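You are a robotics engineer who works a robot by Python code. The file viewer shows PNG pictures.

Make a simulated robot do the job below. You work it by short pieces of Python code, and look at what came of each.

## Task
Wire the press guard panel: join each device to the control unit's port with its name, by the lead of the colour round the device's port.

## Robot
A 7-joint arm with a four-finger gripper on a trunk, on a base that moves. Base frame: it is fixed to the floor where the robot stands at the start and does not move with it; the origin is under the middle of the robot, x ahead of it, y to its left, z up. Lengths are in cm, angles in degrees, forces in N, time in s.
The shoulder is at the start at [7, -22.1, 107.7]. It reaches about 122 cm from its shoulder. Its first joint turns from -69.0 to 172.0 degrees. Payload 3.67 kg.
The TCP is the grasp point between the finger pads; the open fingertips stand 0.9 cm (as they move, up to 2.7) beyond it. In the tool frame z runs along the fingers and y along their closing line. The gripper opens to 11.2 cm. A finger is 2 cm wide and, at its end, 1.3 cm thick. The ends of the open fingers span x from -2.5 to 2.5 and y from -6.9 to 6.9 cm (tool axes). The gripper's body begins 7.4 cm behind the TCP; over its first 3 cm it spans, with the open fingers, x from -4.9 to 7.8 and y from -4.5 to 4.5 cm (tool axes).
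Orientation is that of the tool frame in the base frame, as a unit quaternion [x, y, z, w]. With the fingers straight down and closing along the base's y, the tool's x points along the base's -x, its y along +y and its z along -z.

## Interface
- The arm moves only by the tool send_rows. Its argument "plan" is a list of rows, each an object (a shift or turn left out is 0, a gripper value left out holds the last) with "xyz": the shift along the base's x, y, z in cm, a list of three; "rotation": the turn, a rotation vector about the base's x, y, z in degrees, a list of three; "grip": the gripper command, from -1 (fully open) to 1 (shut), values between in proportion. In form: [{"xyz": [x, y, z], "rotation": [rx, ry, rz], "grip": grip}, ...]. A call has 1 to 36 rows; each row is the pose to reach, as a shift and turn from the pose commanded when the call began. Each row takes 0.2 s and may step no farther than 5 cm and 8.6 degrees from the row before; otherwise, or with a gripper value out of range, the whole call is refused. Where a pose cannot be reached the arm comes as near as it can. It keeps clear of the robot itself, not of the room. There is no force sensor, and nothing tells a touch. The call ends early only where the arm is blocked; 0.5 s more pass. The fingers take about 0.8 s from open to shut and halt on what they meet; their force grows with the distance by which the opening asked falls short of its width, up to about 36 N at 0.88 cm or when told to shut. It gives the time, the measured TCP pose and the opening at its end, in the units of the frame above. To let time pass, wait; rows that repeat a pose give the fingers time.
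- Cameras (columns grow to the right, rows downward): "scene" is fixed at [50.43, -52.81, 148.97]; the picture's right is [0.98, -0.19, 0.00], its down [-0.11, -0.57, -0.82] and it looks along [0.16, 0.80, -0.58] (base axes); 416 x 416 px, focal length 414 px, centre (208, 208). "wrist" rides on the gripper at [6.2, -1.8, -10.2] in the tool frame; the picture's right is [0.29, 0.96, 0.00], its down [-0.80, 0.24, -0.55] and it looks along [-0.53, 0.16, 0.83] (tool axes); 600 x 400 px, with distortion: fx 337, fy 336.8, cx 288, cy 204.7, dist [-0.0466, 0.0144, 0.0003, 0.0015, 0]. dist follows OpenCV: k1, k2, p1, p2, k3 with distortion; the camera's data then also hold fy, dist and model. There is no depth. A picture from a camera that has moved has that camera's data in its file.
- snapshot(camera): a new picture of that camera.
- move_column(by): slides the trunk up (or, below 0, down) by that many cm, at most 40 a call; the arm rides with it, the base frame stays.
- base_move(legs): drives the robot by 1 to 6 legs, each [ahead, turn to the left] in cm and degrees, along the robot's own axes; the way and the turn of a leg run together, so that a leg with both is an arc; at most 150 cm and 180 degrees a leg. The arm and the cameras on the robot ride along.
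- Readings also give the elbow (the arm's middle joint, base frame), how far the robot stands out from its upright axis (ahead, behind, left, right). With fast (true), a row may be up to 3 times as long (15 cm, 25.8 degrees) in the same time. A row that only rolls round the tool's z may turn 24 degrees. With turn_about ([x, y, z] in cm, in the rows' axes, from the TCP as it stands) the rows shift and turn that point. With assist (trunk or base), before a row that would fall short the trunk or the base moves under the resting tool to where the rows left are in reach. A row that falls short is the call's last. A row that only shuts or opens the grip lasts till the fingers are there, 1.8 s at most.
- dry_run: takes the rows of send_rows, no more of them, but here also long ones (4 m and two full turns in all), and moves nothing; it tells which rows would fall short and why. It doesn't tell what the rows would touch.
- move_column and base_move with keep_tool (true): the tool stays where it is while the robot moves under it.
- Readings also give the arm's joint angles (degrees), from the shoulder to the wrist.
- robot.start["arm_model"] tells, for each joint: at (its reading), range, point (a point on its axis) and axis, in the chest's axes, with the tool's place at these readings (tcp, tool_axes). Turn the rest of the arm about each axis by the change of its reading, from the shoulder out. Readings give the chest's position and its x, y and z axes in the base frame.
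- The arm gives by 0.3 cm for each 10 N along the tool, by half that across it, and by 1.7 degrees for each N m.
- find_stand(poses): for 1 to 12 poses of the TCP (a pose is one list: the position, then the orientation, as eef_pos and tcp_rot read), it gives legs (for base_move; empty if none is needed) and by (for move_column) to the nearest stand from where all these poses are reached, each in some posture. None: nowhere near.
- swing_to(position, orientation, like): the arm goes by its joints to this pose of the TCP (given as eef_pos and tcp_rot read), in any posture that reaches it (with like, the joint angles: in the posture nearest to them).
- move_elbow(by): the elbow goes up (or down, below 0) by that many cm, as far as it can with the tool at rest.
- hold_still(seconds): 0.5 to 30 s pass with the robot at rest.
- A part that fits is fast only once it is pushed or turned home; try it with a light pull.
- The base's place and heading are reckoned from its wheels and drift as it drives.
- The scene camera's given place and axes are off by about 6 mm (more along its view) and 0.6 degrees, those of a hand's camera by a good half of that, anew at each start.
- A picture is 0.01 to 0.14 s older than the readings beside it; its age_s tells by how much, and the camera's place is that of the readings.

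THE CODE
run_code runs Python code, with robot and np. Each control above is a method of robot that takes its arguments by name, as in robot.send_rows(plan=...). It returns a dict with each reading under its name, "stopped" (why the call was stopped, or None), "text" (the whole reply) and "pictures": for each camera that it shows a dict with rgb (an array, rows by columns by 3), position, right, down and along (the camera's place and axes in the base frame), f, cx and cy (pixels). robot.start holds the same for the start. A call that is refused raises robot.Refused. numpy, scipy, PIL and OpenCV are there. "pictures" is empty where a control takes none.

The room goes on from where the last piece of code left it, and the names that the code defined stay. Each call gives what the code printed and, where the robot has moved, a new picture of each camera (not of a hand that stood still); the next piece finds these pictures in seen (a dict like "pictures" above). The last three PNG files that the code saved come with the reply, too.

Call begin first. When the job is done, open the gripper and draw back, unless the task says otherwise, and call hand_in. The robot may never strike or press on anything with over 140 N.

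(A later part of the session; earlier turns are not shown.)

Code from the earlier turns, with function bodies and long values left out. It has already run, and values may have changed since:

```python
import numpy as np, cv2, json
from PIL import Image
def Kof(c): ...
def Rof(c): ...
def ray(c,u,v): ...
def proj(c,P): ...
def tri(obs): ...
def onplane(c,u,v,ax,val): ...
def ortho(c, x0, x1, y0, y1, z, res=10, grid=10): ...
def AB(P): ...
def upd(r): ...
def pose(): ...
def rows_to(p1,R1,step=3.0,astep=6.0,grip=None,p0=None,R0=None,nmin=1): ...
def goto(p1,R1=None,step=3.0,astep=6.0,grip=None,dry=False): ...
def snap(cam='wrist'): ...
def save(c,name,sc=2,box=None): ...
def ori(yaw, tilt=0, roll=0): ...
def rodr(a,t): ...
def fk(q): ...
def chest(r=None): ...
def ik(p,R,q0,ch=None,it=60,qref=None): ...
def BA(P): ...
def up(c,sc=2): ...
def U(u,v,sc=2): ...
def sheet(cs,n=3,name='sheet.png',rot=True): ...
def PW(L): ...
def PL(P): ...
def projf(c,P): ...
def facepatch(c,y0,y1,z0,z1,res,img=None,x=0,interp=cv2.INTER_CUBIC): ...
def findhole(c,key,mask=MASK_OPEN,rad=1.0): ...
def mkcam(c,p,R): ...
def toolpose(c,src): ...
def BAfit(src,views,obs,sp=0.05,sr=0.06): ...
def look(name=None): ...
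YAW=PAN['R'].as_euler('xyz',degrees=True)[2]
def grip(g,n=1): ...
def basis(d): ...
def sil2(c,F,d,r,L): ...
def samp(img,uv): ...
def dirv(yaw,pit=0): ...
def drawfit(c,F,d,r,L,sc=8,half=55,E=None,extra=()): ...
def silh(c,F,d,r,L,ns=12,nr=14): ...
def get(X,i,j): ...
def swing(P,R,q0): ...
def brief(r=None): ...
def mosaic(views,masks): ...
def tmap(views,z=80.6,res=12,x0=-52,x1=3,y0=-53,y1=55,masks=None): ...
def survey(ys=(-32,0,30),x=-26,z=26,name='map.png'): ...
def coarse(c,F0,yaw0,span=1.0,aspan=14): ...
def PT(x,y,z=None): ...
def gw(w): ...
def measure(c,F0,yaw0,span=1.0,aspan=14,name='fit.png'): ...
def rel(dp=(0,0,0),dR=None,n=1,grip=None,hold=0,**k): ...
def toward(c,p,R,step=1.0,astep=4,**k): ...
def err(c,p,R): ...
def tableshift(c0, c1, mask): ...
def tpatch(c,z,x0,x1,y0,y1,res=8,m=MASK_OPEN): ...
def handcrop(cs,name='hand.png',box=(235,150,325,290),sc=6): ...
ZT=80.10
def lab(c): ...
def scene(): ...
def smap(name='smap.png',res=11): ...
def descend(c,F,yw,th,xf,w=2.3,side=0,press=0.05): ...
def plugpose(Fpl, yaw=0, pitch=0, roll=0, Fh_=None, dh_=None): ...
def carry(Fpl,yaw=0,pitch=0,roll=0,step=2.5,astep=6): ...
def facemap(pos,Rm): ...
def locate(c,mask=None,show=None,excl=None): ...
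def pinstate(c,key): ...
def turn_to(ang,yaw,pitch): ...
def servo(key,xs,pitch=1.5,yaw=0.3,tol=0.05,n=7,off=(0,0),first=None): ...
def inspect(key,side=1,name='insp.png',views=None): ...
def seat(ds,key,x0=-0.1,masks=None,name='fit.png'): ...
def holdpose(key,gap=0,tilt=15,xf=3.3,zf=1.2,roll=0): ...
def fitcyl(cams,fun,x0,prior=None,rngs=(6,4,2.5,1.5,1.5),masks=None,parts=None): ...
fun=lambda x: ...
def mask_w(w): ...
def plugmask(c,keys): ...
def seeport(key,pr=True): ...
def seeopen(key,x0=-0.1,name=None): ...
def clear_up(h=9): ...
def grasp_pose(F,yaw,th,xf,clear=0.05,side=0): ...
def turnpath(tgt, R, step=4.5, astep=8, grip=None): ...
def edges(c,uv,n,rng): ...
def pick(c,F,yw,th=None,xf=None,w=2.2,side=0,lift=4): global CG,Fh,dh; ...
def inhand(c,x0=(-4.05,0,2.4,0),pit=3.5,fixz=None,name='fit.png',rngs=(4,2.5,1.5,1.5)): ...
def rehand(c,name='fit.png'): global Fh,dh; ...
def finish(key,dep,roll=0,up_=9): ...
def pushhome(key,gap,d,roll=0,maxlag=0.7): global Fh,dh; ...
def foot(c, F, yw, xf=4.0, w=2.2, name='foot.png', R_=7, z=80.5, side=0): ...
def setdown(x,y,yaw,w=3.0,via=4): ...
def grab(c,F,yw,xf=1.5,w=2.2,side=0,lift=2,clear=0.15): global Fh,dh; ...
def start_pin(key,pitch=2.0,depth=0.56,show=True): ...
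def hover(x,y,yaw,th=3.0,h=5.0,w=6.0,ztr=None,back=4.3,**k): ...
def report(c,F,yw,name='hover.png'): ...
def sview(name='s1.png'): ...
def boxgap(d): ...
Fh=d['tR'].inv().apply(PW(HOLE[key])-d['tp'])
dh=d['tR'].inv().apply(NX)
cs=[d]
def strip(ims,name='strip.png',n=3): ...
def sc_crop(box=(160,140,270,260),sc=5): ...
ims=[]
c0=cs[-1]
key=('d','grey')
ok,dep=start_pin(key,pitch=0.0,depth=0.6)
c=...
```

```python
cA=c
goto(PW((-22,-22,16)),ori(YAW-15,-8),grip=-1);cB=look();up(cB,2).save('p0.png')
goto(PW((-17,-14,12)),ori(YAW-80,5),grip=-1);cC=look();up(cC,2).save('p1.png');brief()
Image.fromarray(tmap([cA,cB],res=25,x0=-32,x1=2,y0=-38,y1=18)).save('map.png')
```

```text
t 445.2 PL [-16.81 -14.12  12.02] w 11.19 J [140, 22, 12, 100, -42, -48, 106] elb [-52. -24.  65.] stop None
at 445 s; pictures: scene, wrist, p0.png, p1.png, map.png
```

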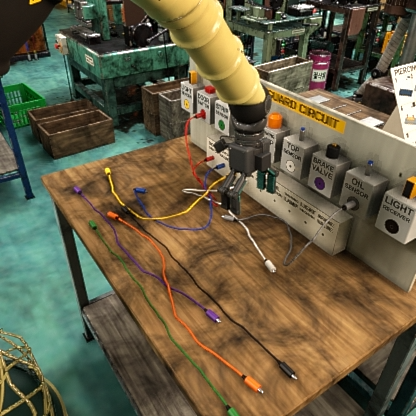

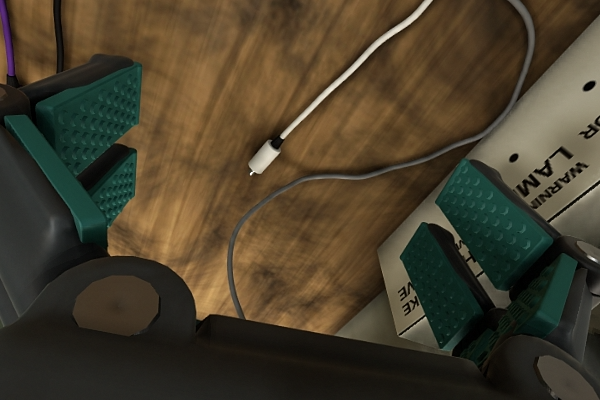

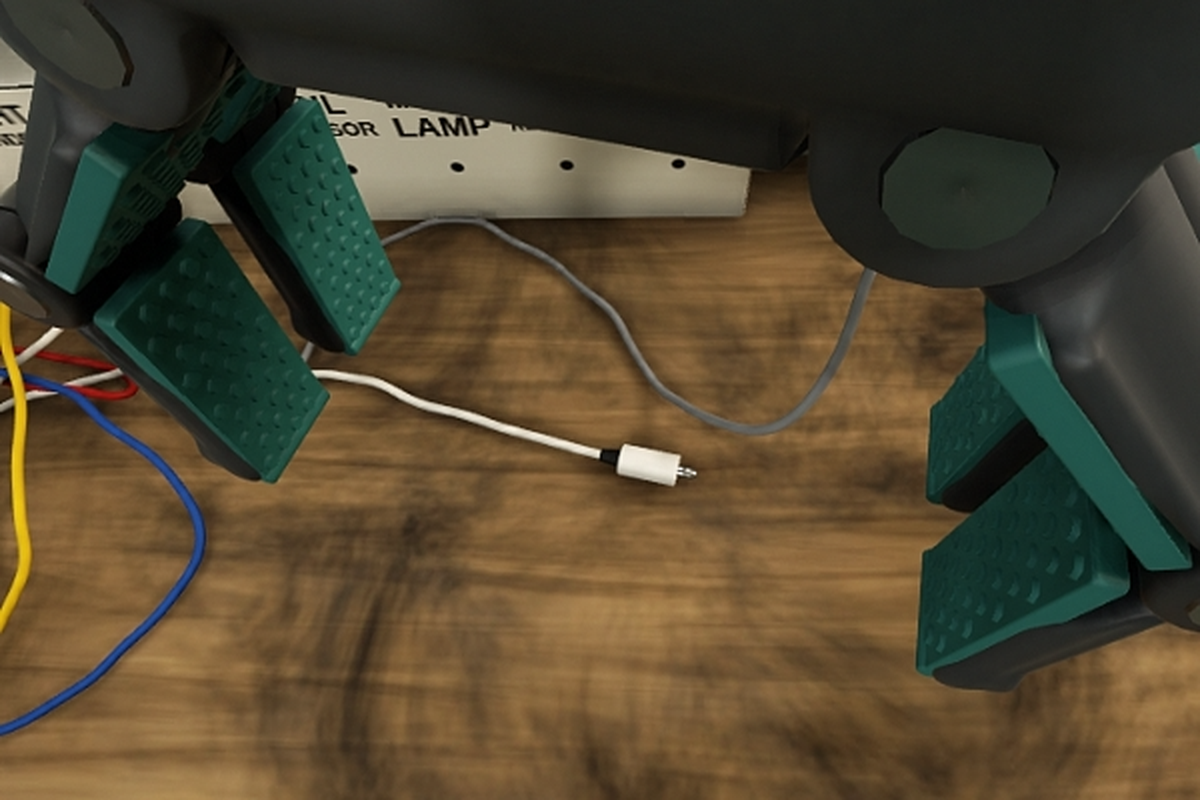

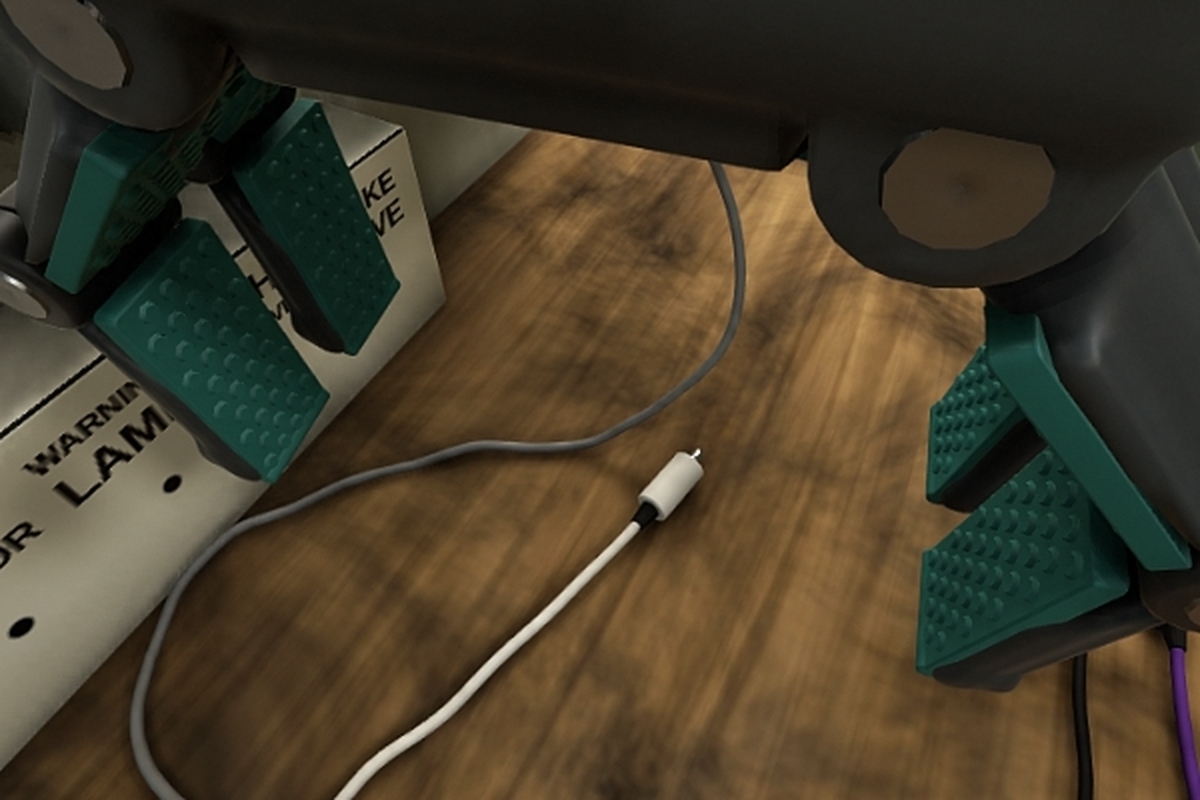

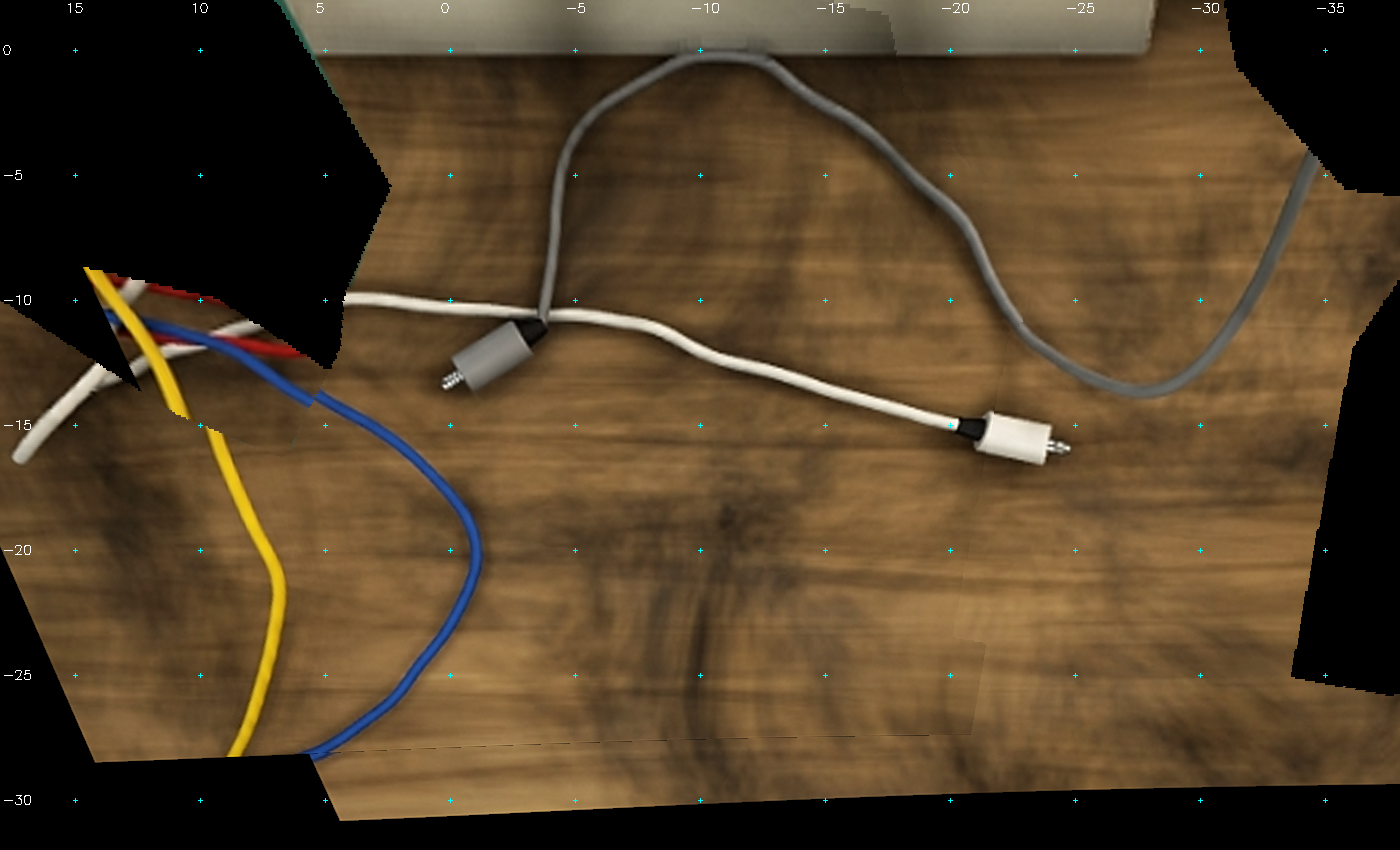

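```python
goto(PW((-15,-8,14)),ori(YAW+20,0),grip=gw(6));c,F,yw=hover(-13,-0.4,122,th=0,back=2.5,h=6)
foot(c,F,yw,xf=1.0,name='foot.png');up(c).save('w.png')
```

```text
t 453.2 PL [-11.54  -2.57   4.12] w 5.95 J [114, 34, 48, 91, -69, -64, -76] elb [-44. -32.  46.] stop None
plug [-13.17  -0.51] yaw 120.9 res 0.16 score 15.2
at 453 s; pictures: scene, wrist, hover.png, foot.png, w.png
```

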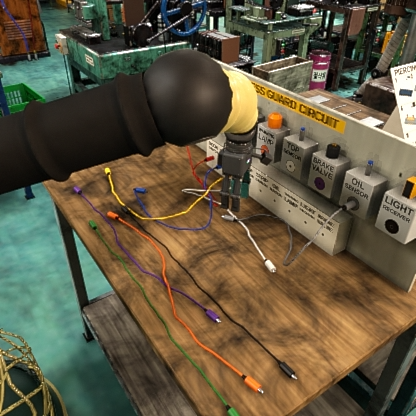

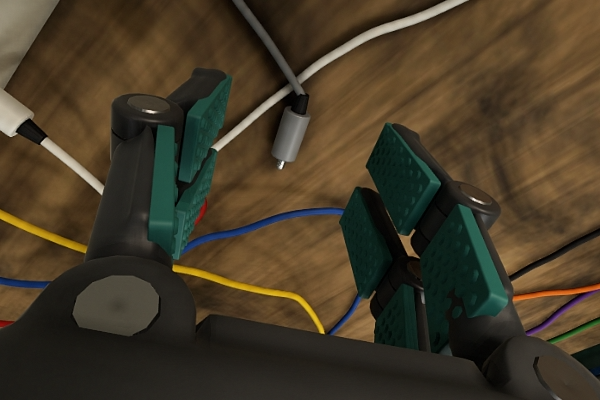

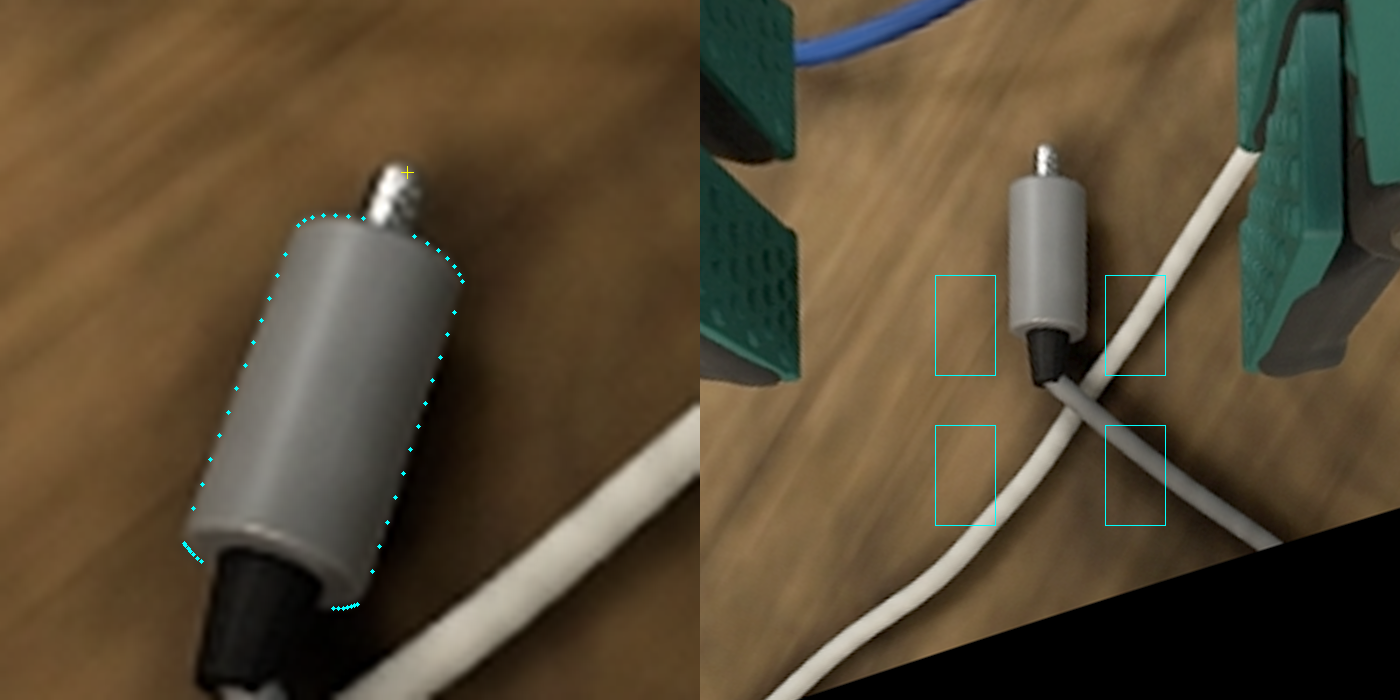

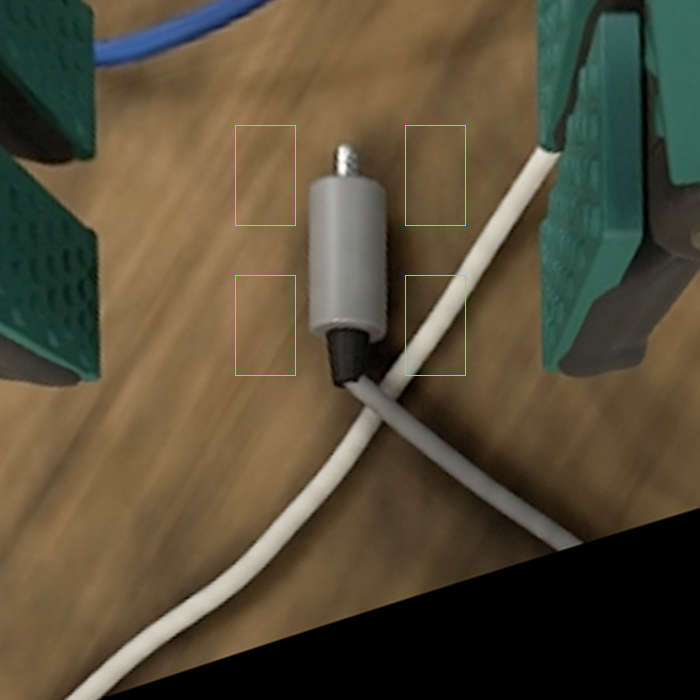

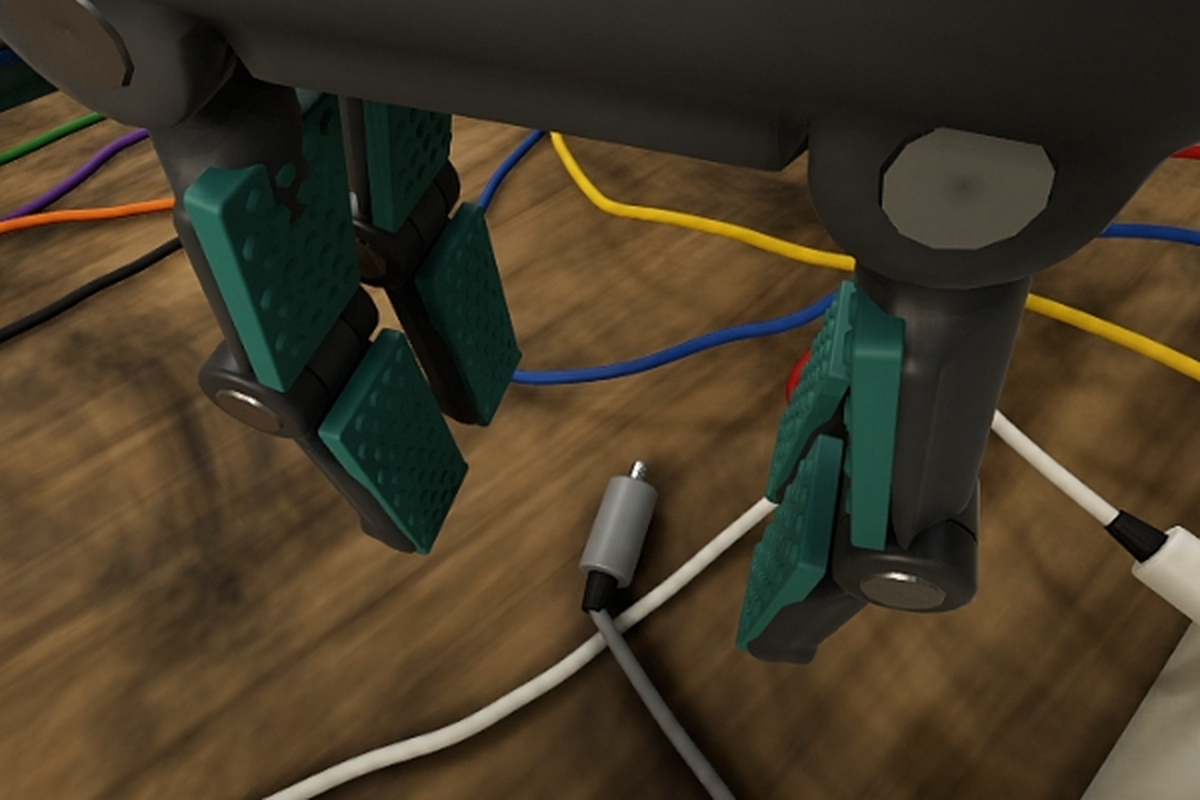

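```python
c=grab(c,F,yw,xf=-0.7,w=2.1,clear=0.3,lift=3);handcrop([c],box=(240,90,350,250),sc=5)
def carryT(x,y,h,yaw,step=2):
    th=np.degrees(np.arcsin(dh[2]));R=ori(YAW+yaw,th);return goto(PT(x,y)+[0,0,h]-R.apply(Fh),R,step=step)
carryT(-10,-2,8,110);carryT(-6.5,-2,7,92)
def setdown(x,y,yaw,w=2.6,via=4,wide=5):
    F=PT(x,y);th=np.degrees(np.arcsin(dh[2]));R=ori(YAW+yaw,th);p=F-R.apply(Fh)
    goto(p+[0,0,via],R,step=2);goto(p+[0,0,.6],R,step=1.5);c=look();toward(c,p+[0,0,0.05],R,step=.4,hold=1)
    grip(gw(w));rel((0,0,3.5),n=3);rel(-dirv(YAW+yaw)*(3.5+Fh[0])+[0,0,2],n=3,grip=gw(wide),hold=2);c=look();up(c).save('w.png')
    F,yw=measure(c,F,YAW+yaw,span=1.2,aspan=28,name=None);report(c,F,yw);return c,F,yw
c,F,yw=setdown(-6.5,1,88,via=2.5)
```

```text
down [-0.12  0.04  0.08] [ 0.21 -0.28  0.07]
closed w 1.53 [-0.16  0.03  0.13] [-0.14  0.13 -0.01]
plug [-7.34  1.73] yaw 67.2 res 0.1 score 14.1
at 467 s; pictures: scene, wrist, hand.png, w.png, hover.png
```

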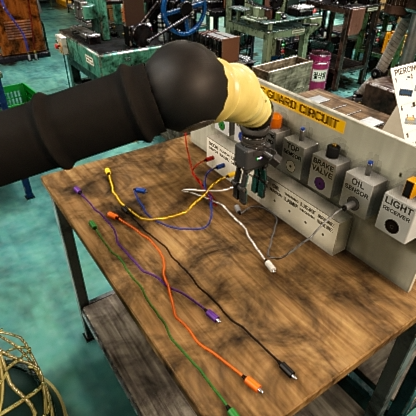

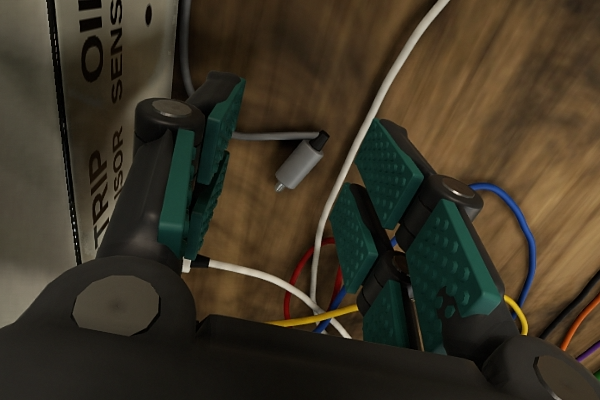

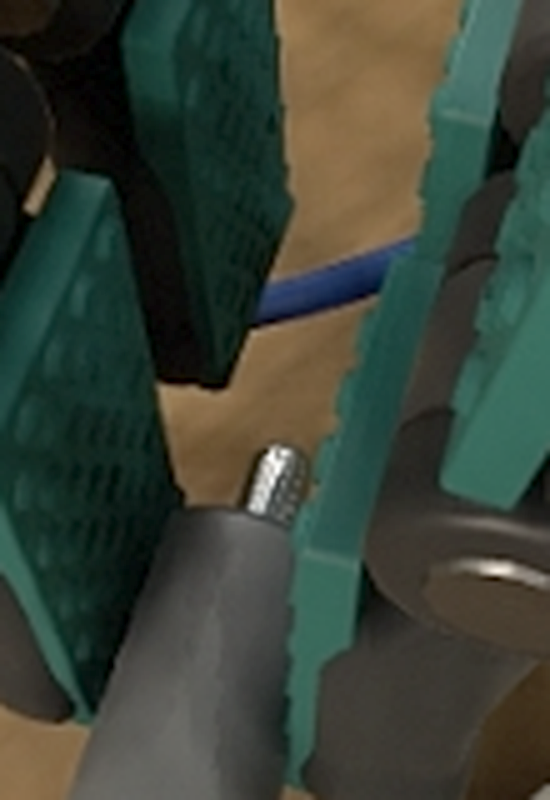

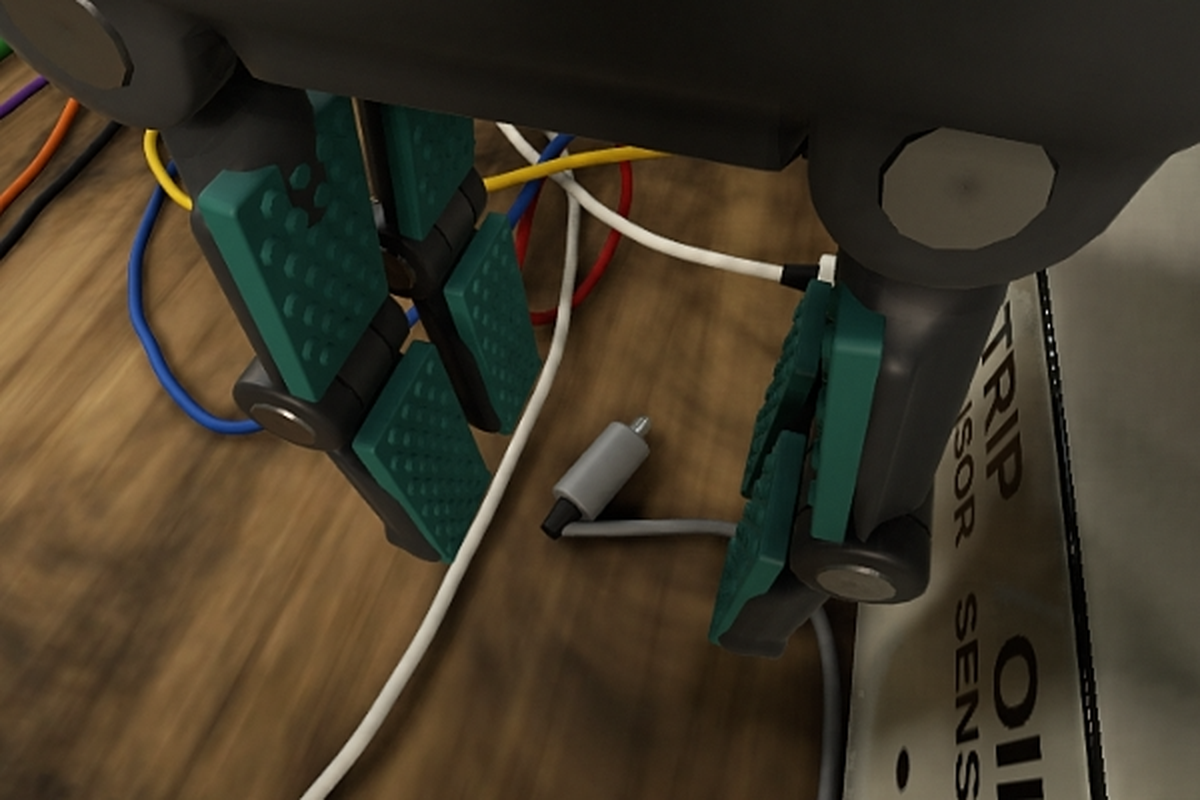

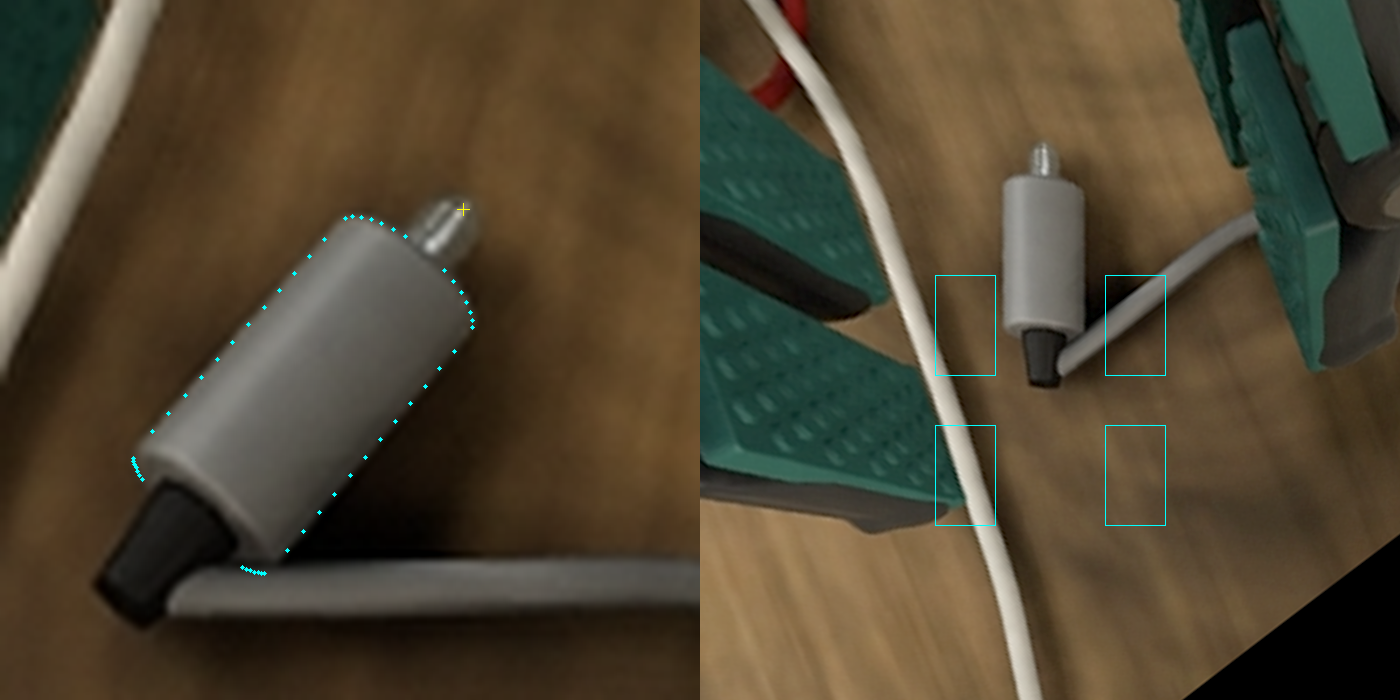

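```python
goto(PW((-14,-6,14)),ori(YAW+30,0),grip=gw(6));c,F,yw=hover(-15.7,-23.9,-100,th=0,back=4.3,h=6);up(c).save('w.png')
```

```text
t 474.3 PL [-14.85 -19.71   3.91] w 5.93 J [132, 26, 9, 94, -36, -43, 116] elb [-48. -27.  59.] stop None
plug [-15.84 -23.98] yaw -99.4 res 0.57 score 12.1
at 474 s; pictures: scene, wrist, hover.png, w.png
```

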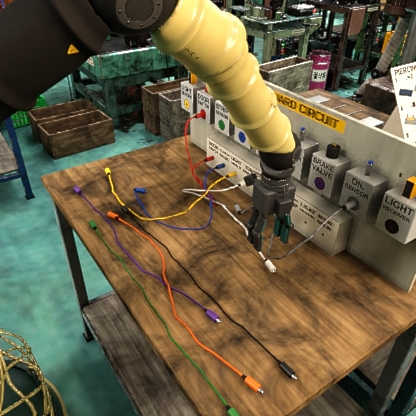

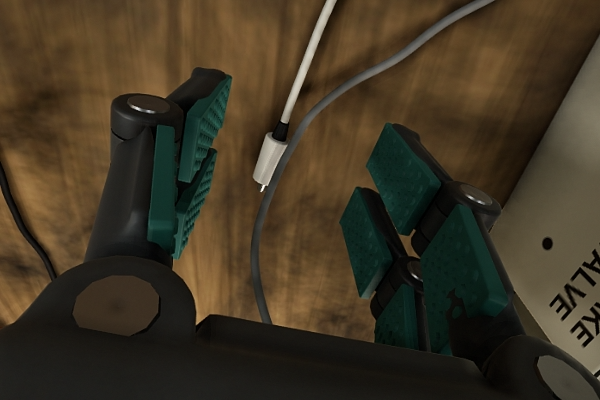

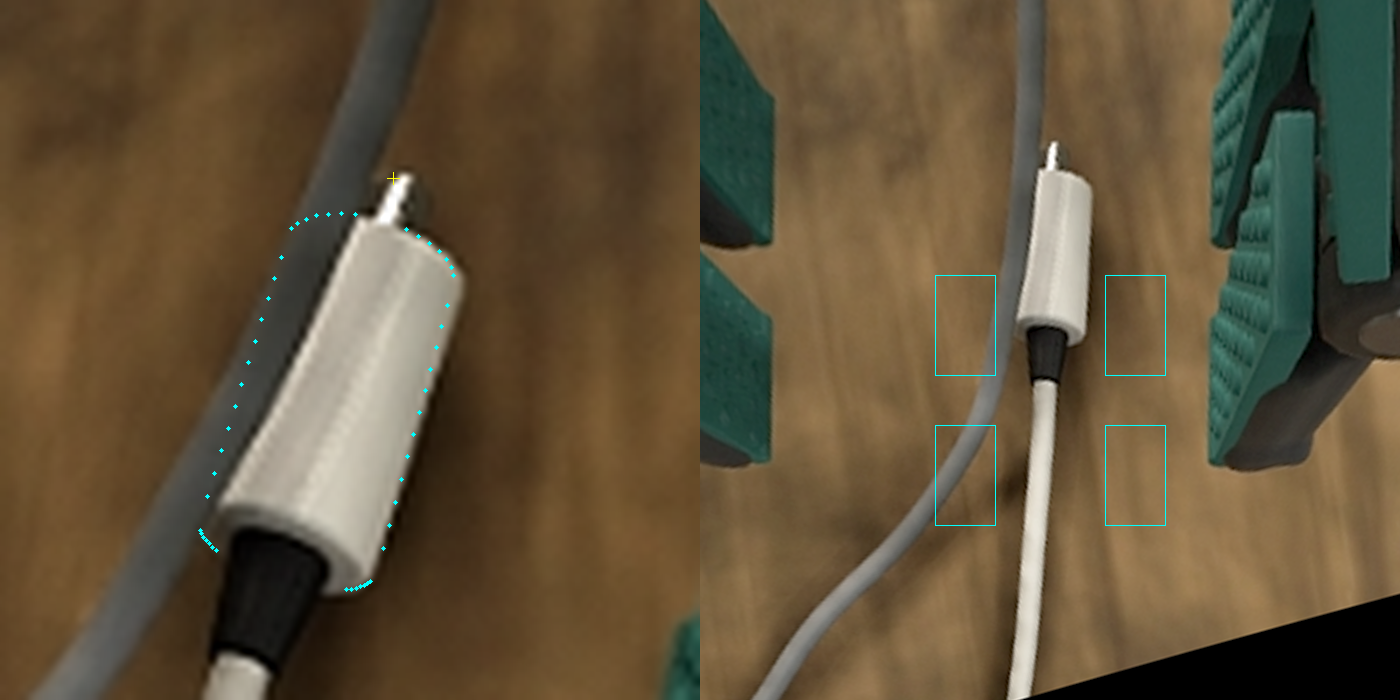

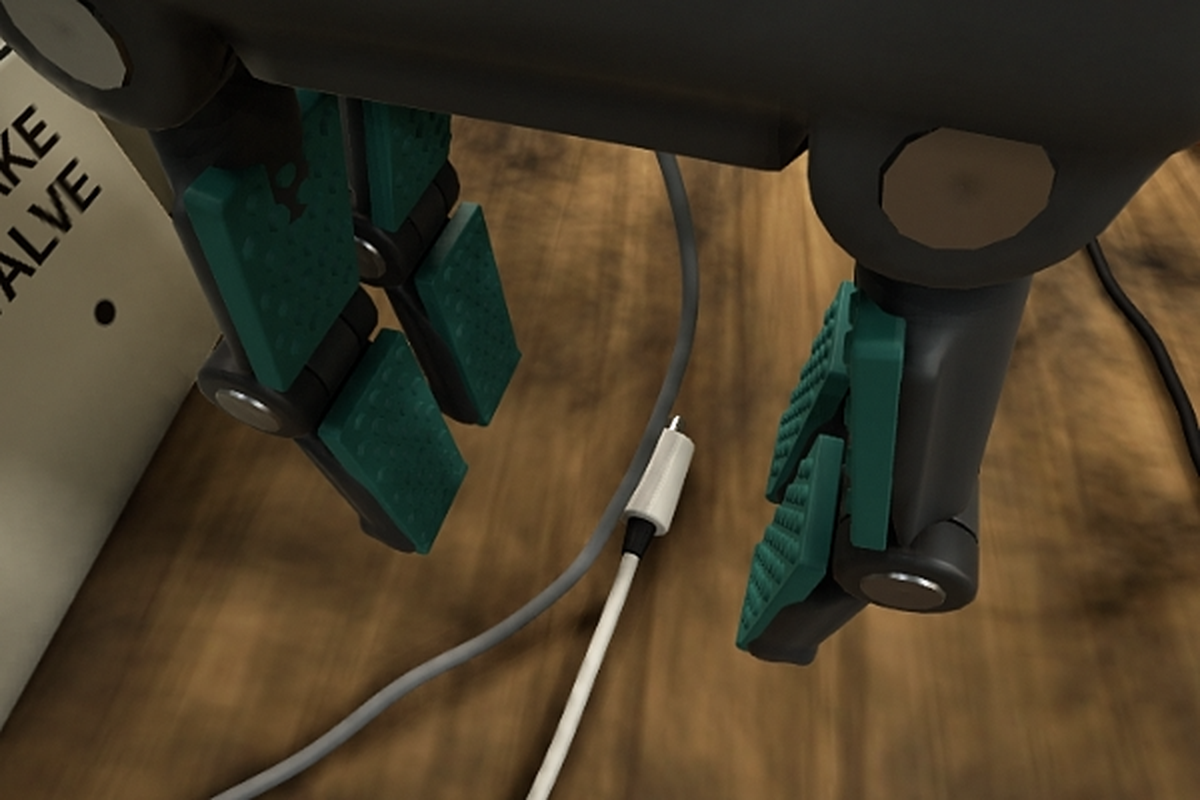

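```python
def tipat(x,y,h,yaw):
    return PT(x,y,ZT+h+2.64),ori(YAW+yaw,0)
goto(*tipat(-12.7,-13,5,-106),grip=gw(3));c=look()
P=onplane(c,*U(1200-1-2*288+0,400),2,80.35)
im=foot(c,PT(-12.7,-13)+dirv(YAW-106)*3,YAW-106,xf=3,w=2.6,z=80.35,name='foot.png')
```

```text
at 476 s; pictures: scene, wrist, foot.png
```

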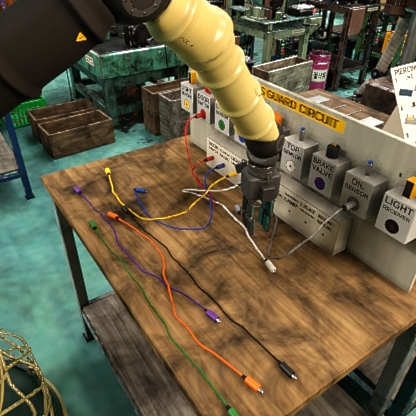

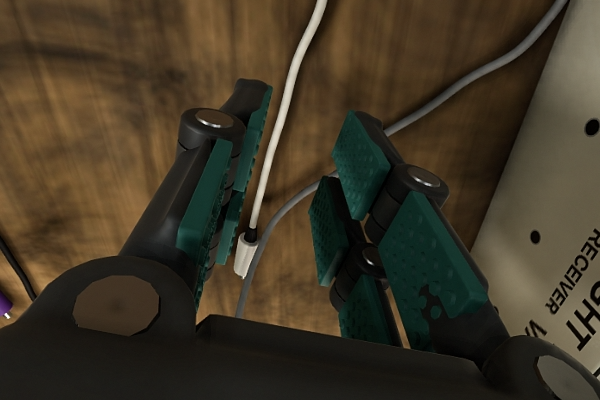

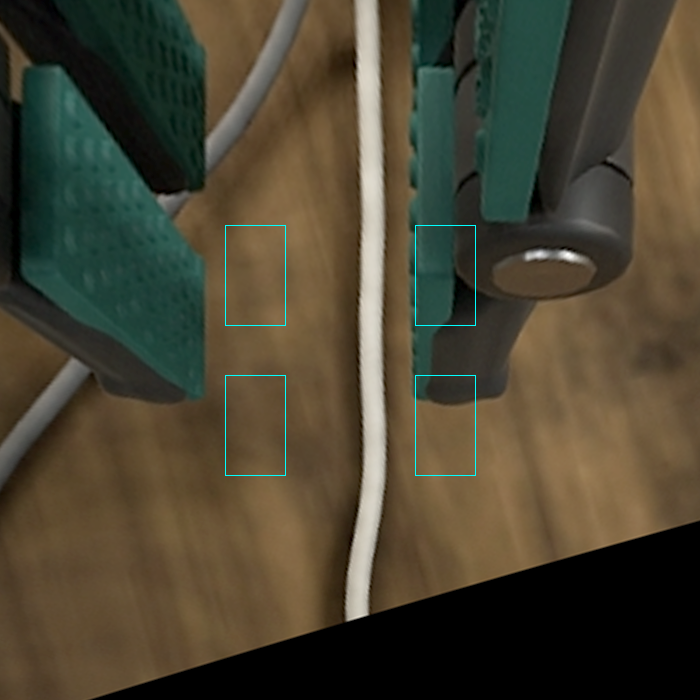

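```python
p,R=tipat(-13.1,-12.9,0.06,-106);toward(c,p+[0,0,1],R,grip=gw(2.2),hold=2);c=look();toward(c,p,R,step=.4,hold=1);grip(gw(1.0))
c=look();p,R=tipat(-19,-12,0.08,-118);toward(c,p,R,step=1.0,astep=3);c=look();print(err(c,p,R))
p,R=tipat(-25,-10,0.08,-126);toward(c,p,R,step=1.0,astep=3);c=look();print(err(c,p,R));up(c,1.5).save('w0.png')
grip(gw(2.4));rel((0,0,7),n=4);grip(gw(6));brief();c=look();up(c,1.5).save('w.png');smap()
```

```text
(array([0.2 , 0.14, 0.01]), array([ 0.02, -0.04,  0.04]))
(array([-0.04, -0.04, -0.  ]), array([ 0.27, -0.15, -0.03]))
t 486.7 PL [-25.2  -10.01   5.08] w 5.95 J [140, 14, 3, 112, -26, -30, 144] elb [-51. -17.  67.] stop None
at 487 s; pictures: scene, wrist, w0.png, w.png, smap.png
```

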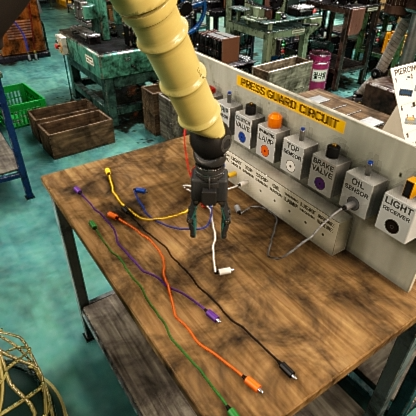

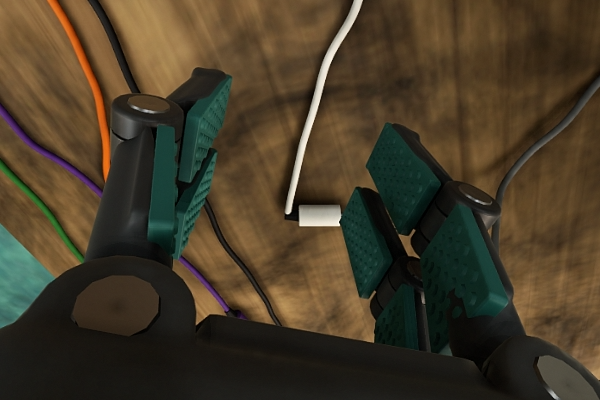

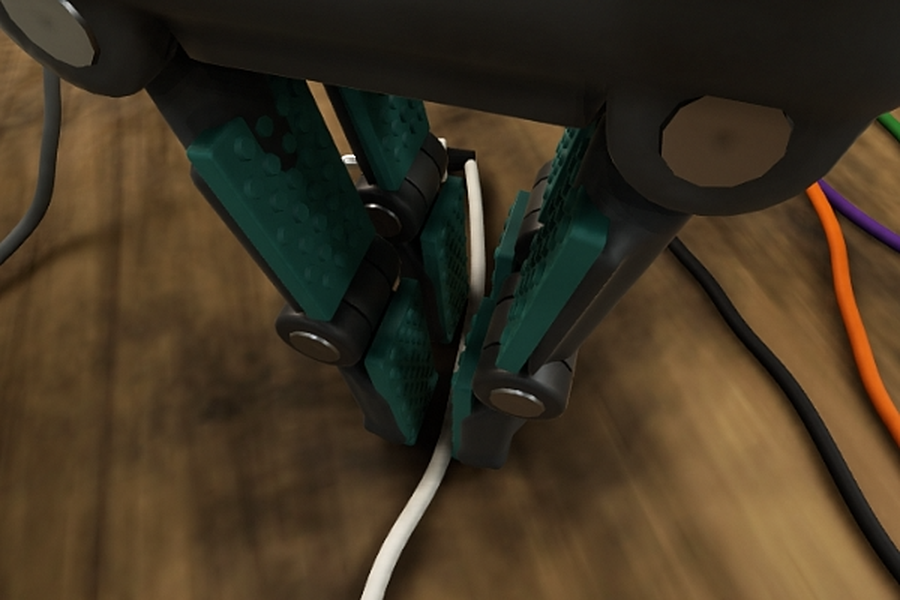

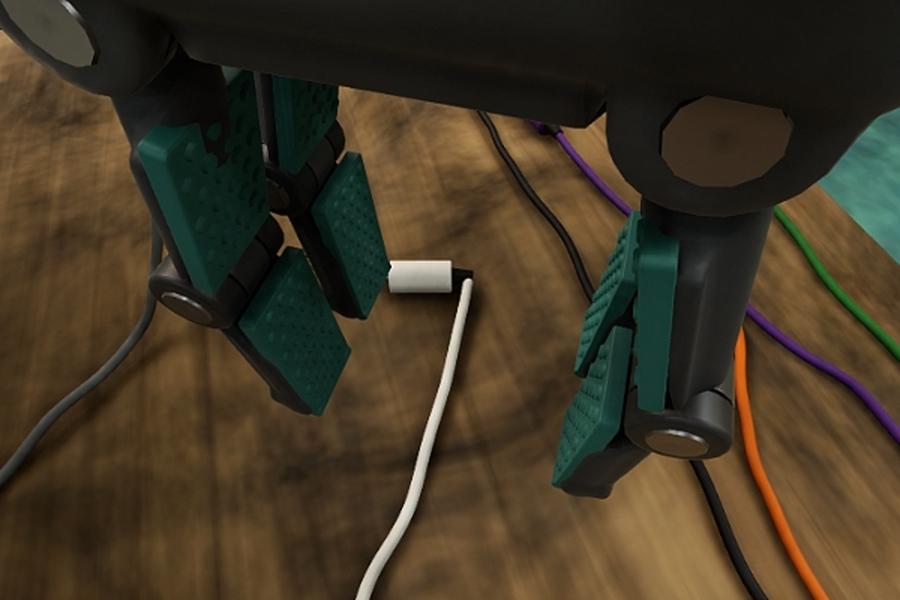

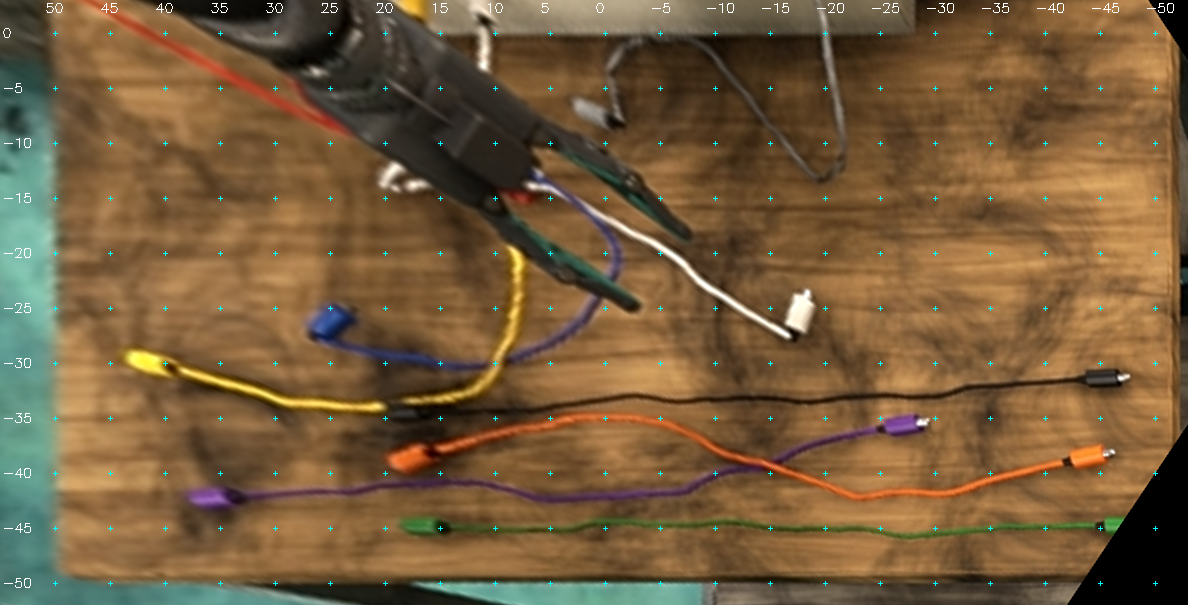

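```python
goto(PW((-16,-5,12)),ori(YAW-20,0),grip=gw(5));c,F,yw=hover(-7.34,1.73,67,th=0,back=2.5,h=6,w=5)
foot(c,F,yw,xf=-0.7,name='foot.png');up(c).save('w.png')
```

```text
t 495.2 PL [-8.39 -0.77  4.11] w 4.96 J [114, 29, 45, 86, -63, -62, -24] elb [-42. -27.  47.] stop None
plug [-7.24  1.72] yaw 67.3 res 0.15 score 15.9
at 495 s; pictures: scene, wrist, hover.png, foot.png, w.png
```

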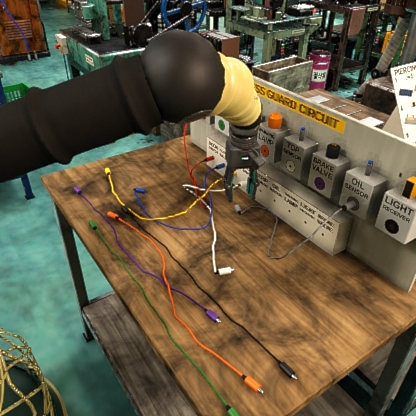

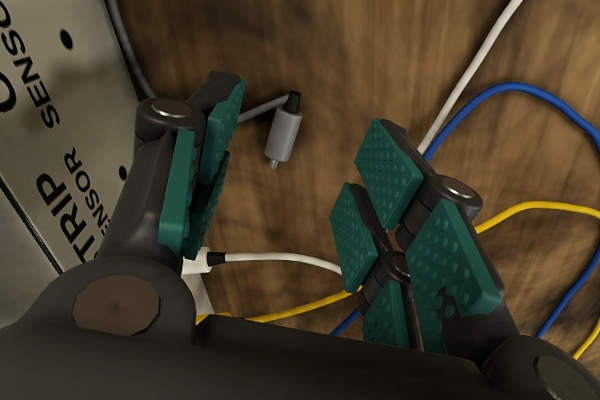

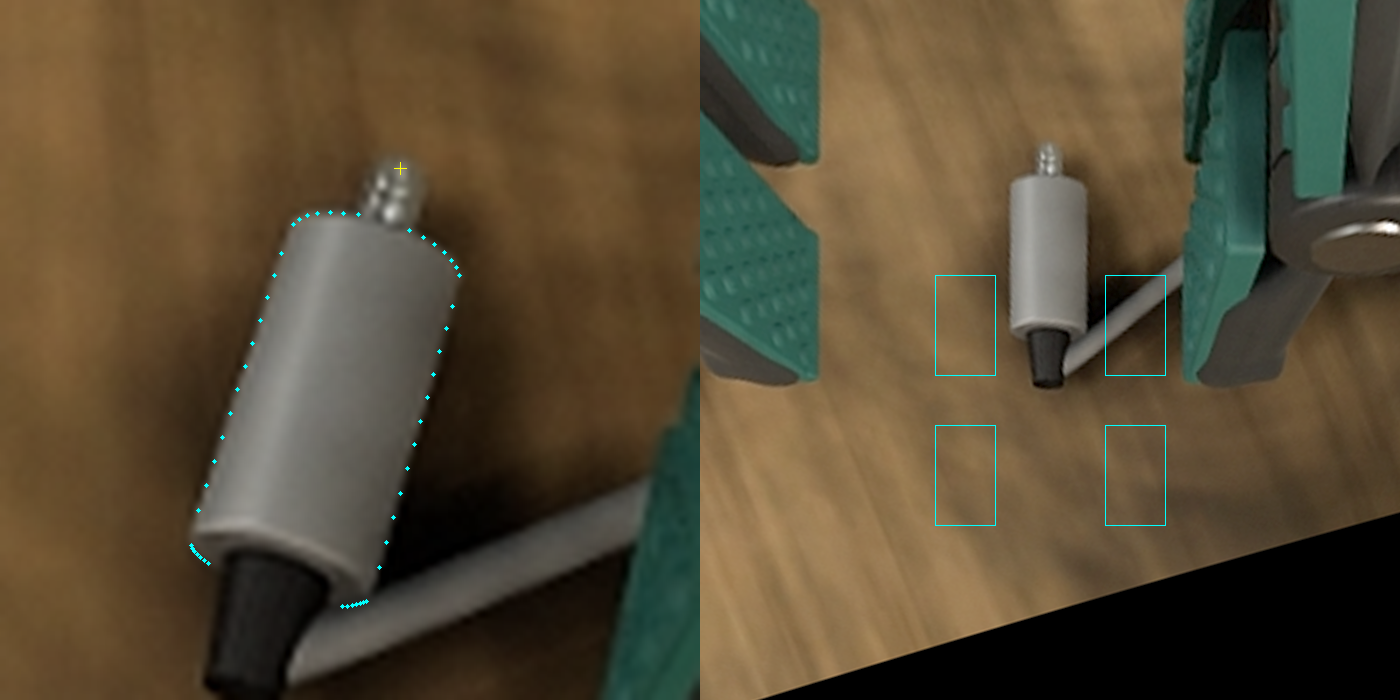

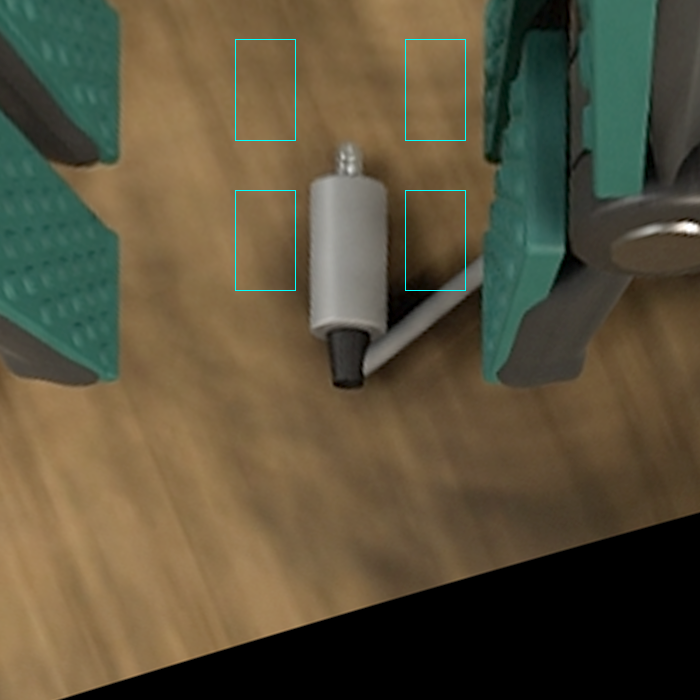

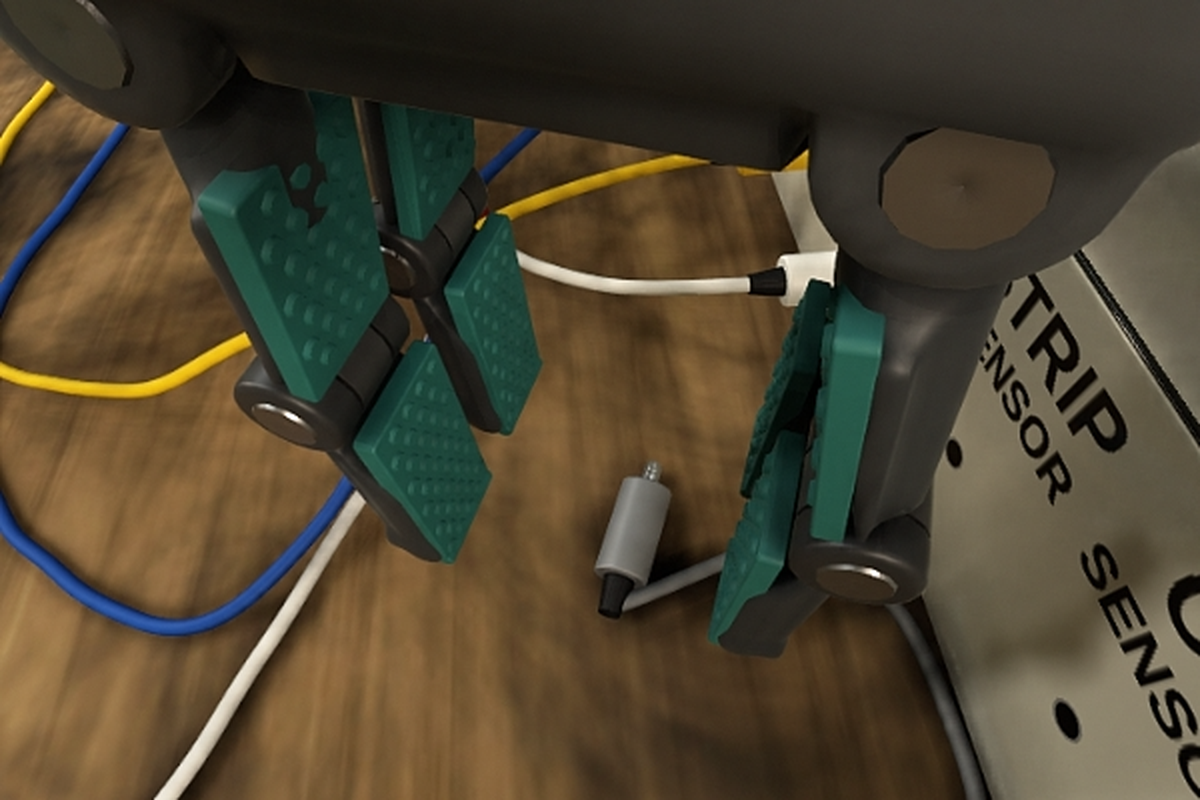

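```python
c=grab(c,F,yw,xf=-0.7,w=2.1,clear=0.15,lift=3)
carryT(-11,0,5,100);carryT(-14.5,-3,5,150)
c,F,yw=setdown(-15.5,-4,155,via=2.5);brief()
```

```text
down [0.08 0.11 0.09] [-0.15  0.09 -0.25]
closed w 1.43 [-0.    0.14  0.11] [-0.18  0.09 -0.25]
plug [-15.56  -4.11] yaw 157.4 res 0.15 score 15.0
t 510.7 PL [-12.41  -5.32   4.01] w 4.96 J [112, 39, 52, 93, -73, -66, -109] elb [-46. -35.  44.] stop None
at 511 s; pictures: scene, wrist, w.png, hover.png
```

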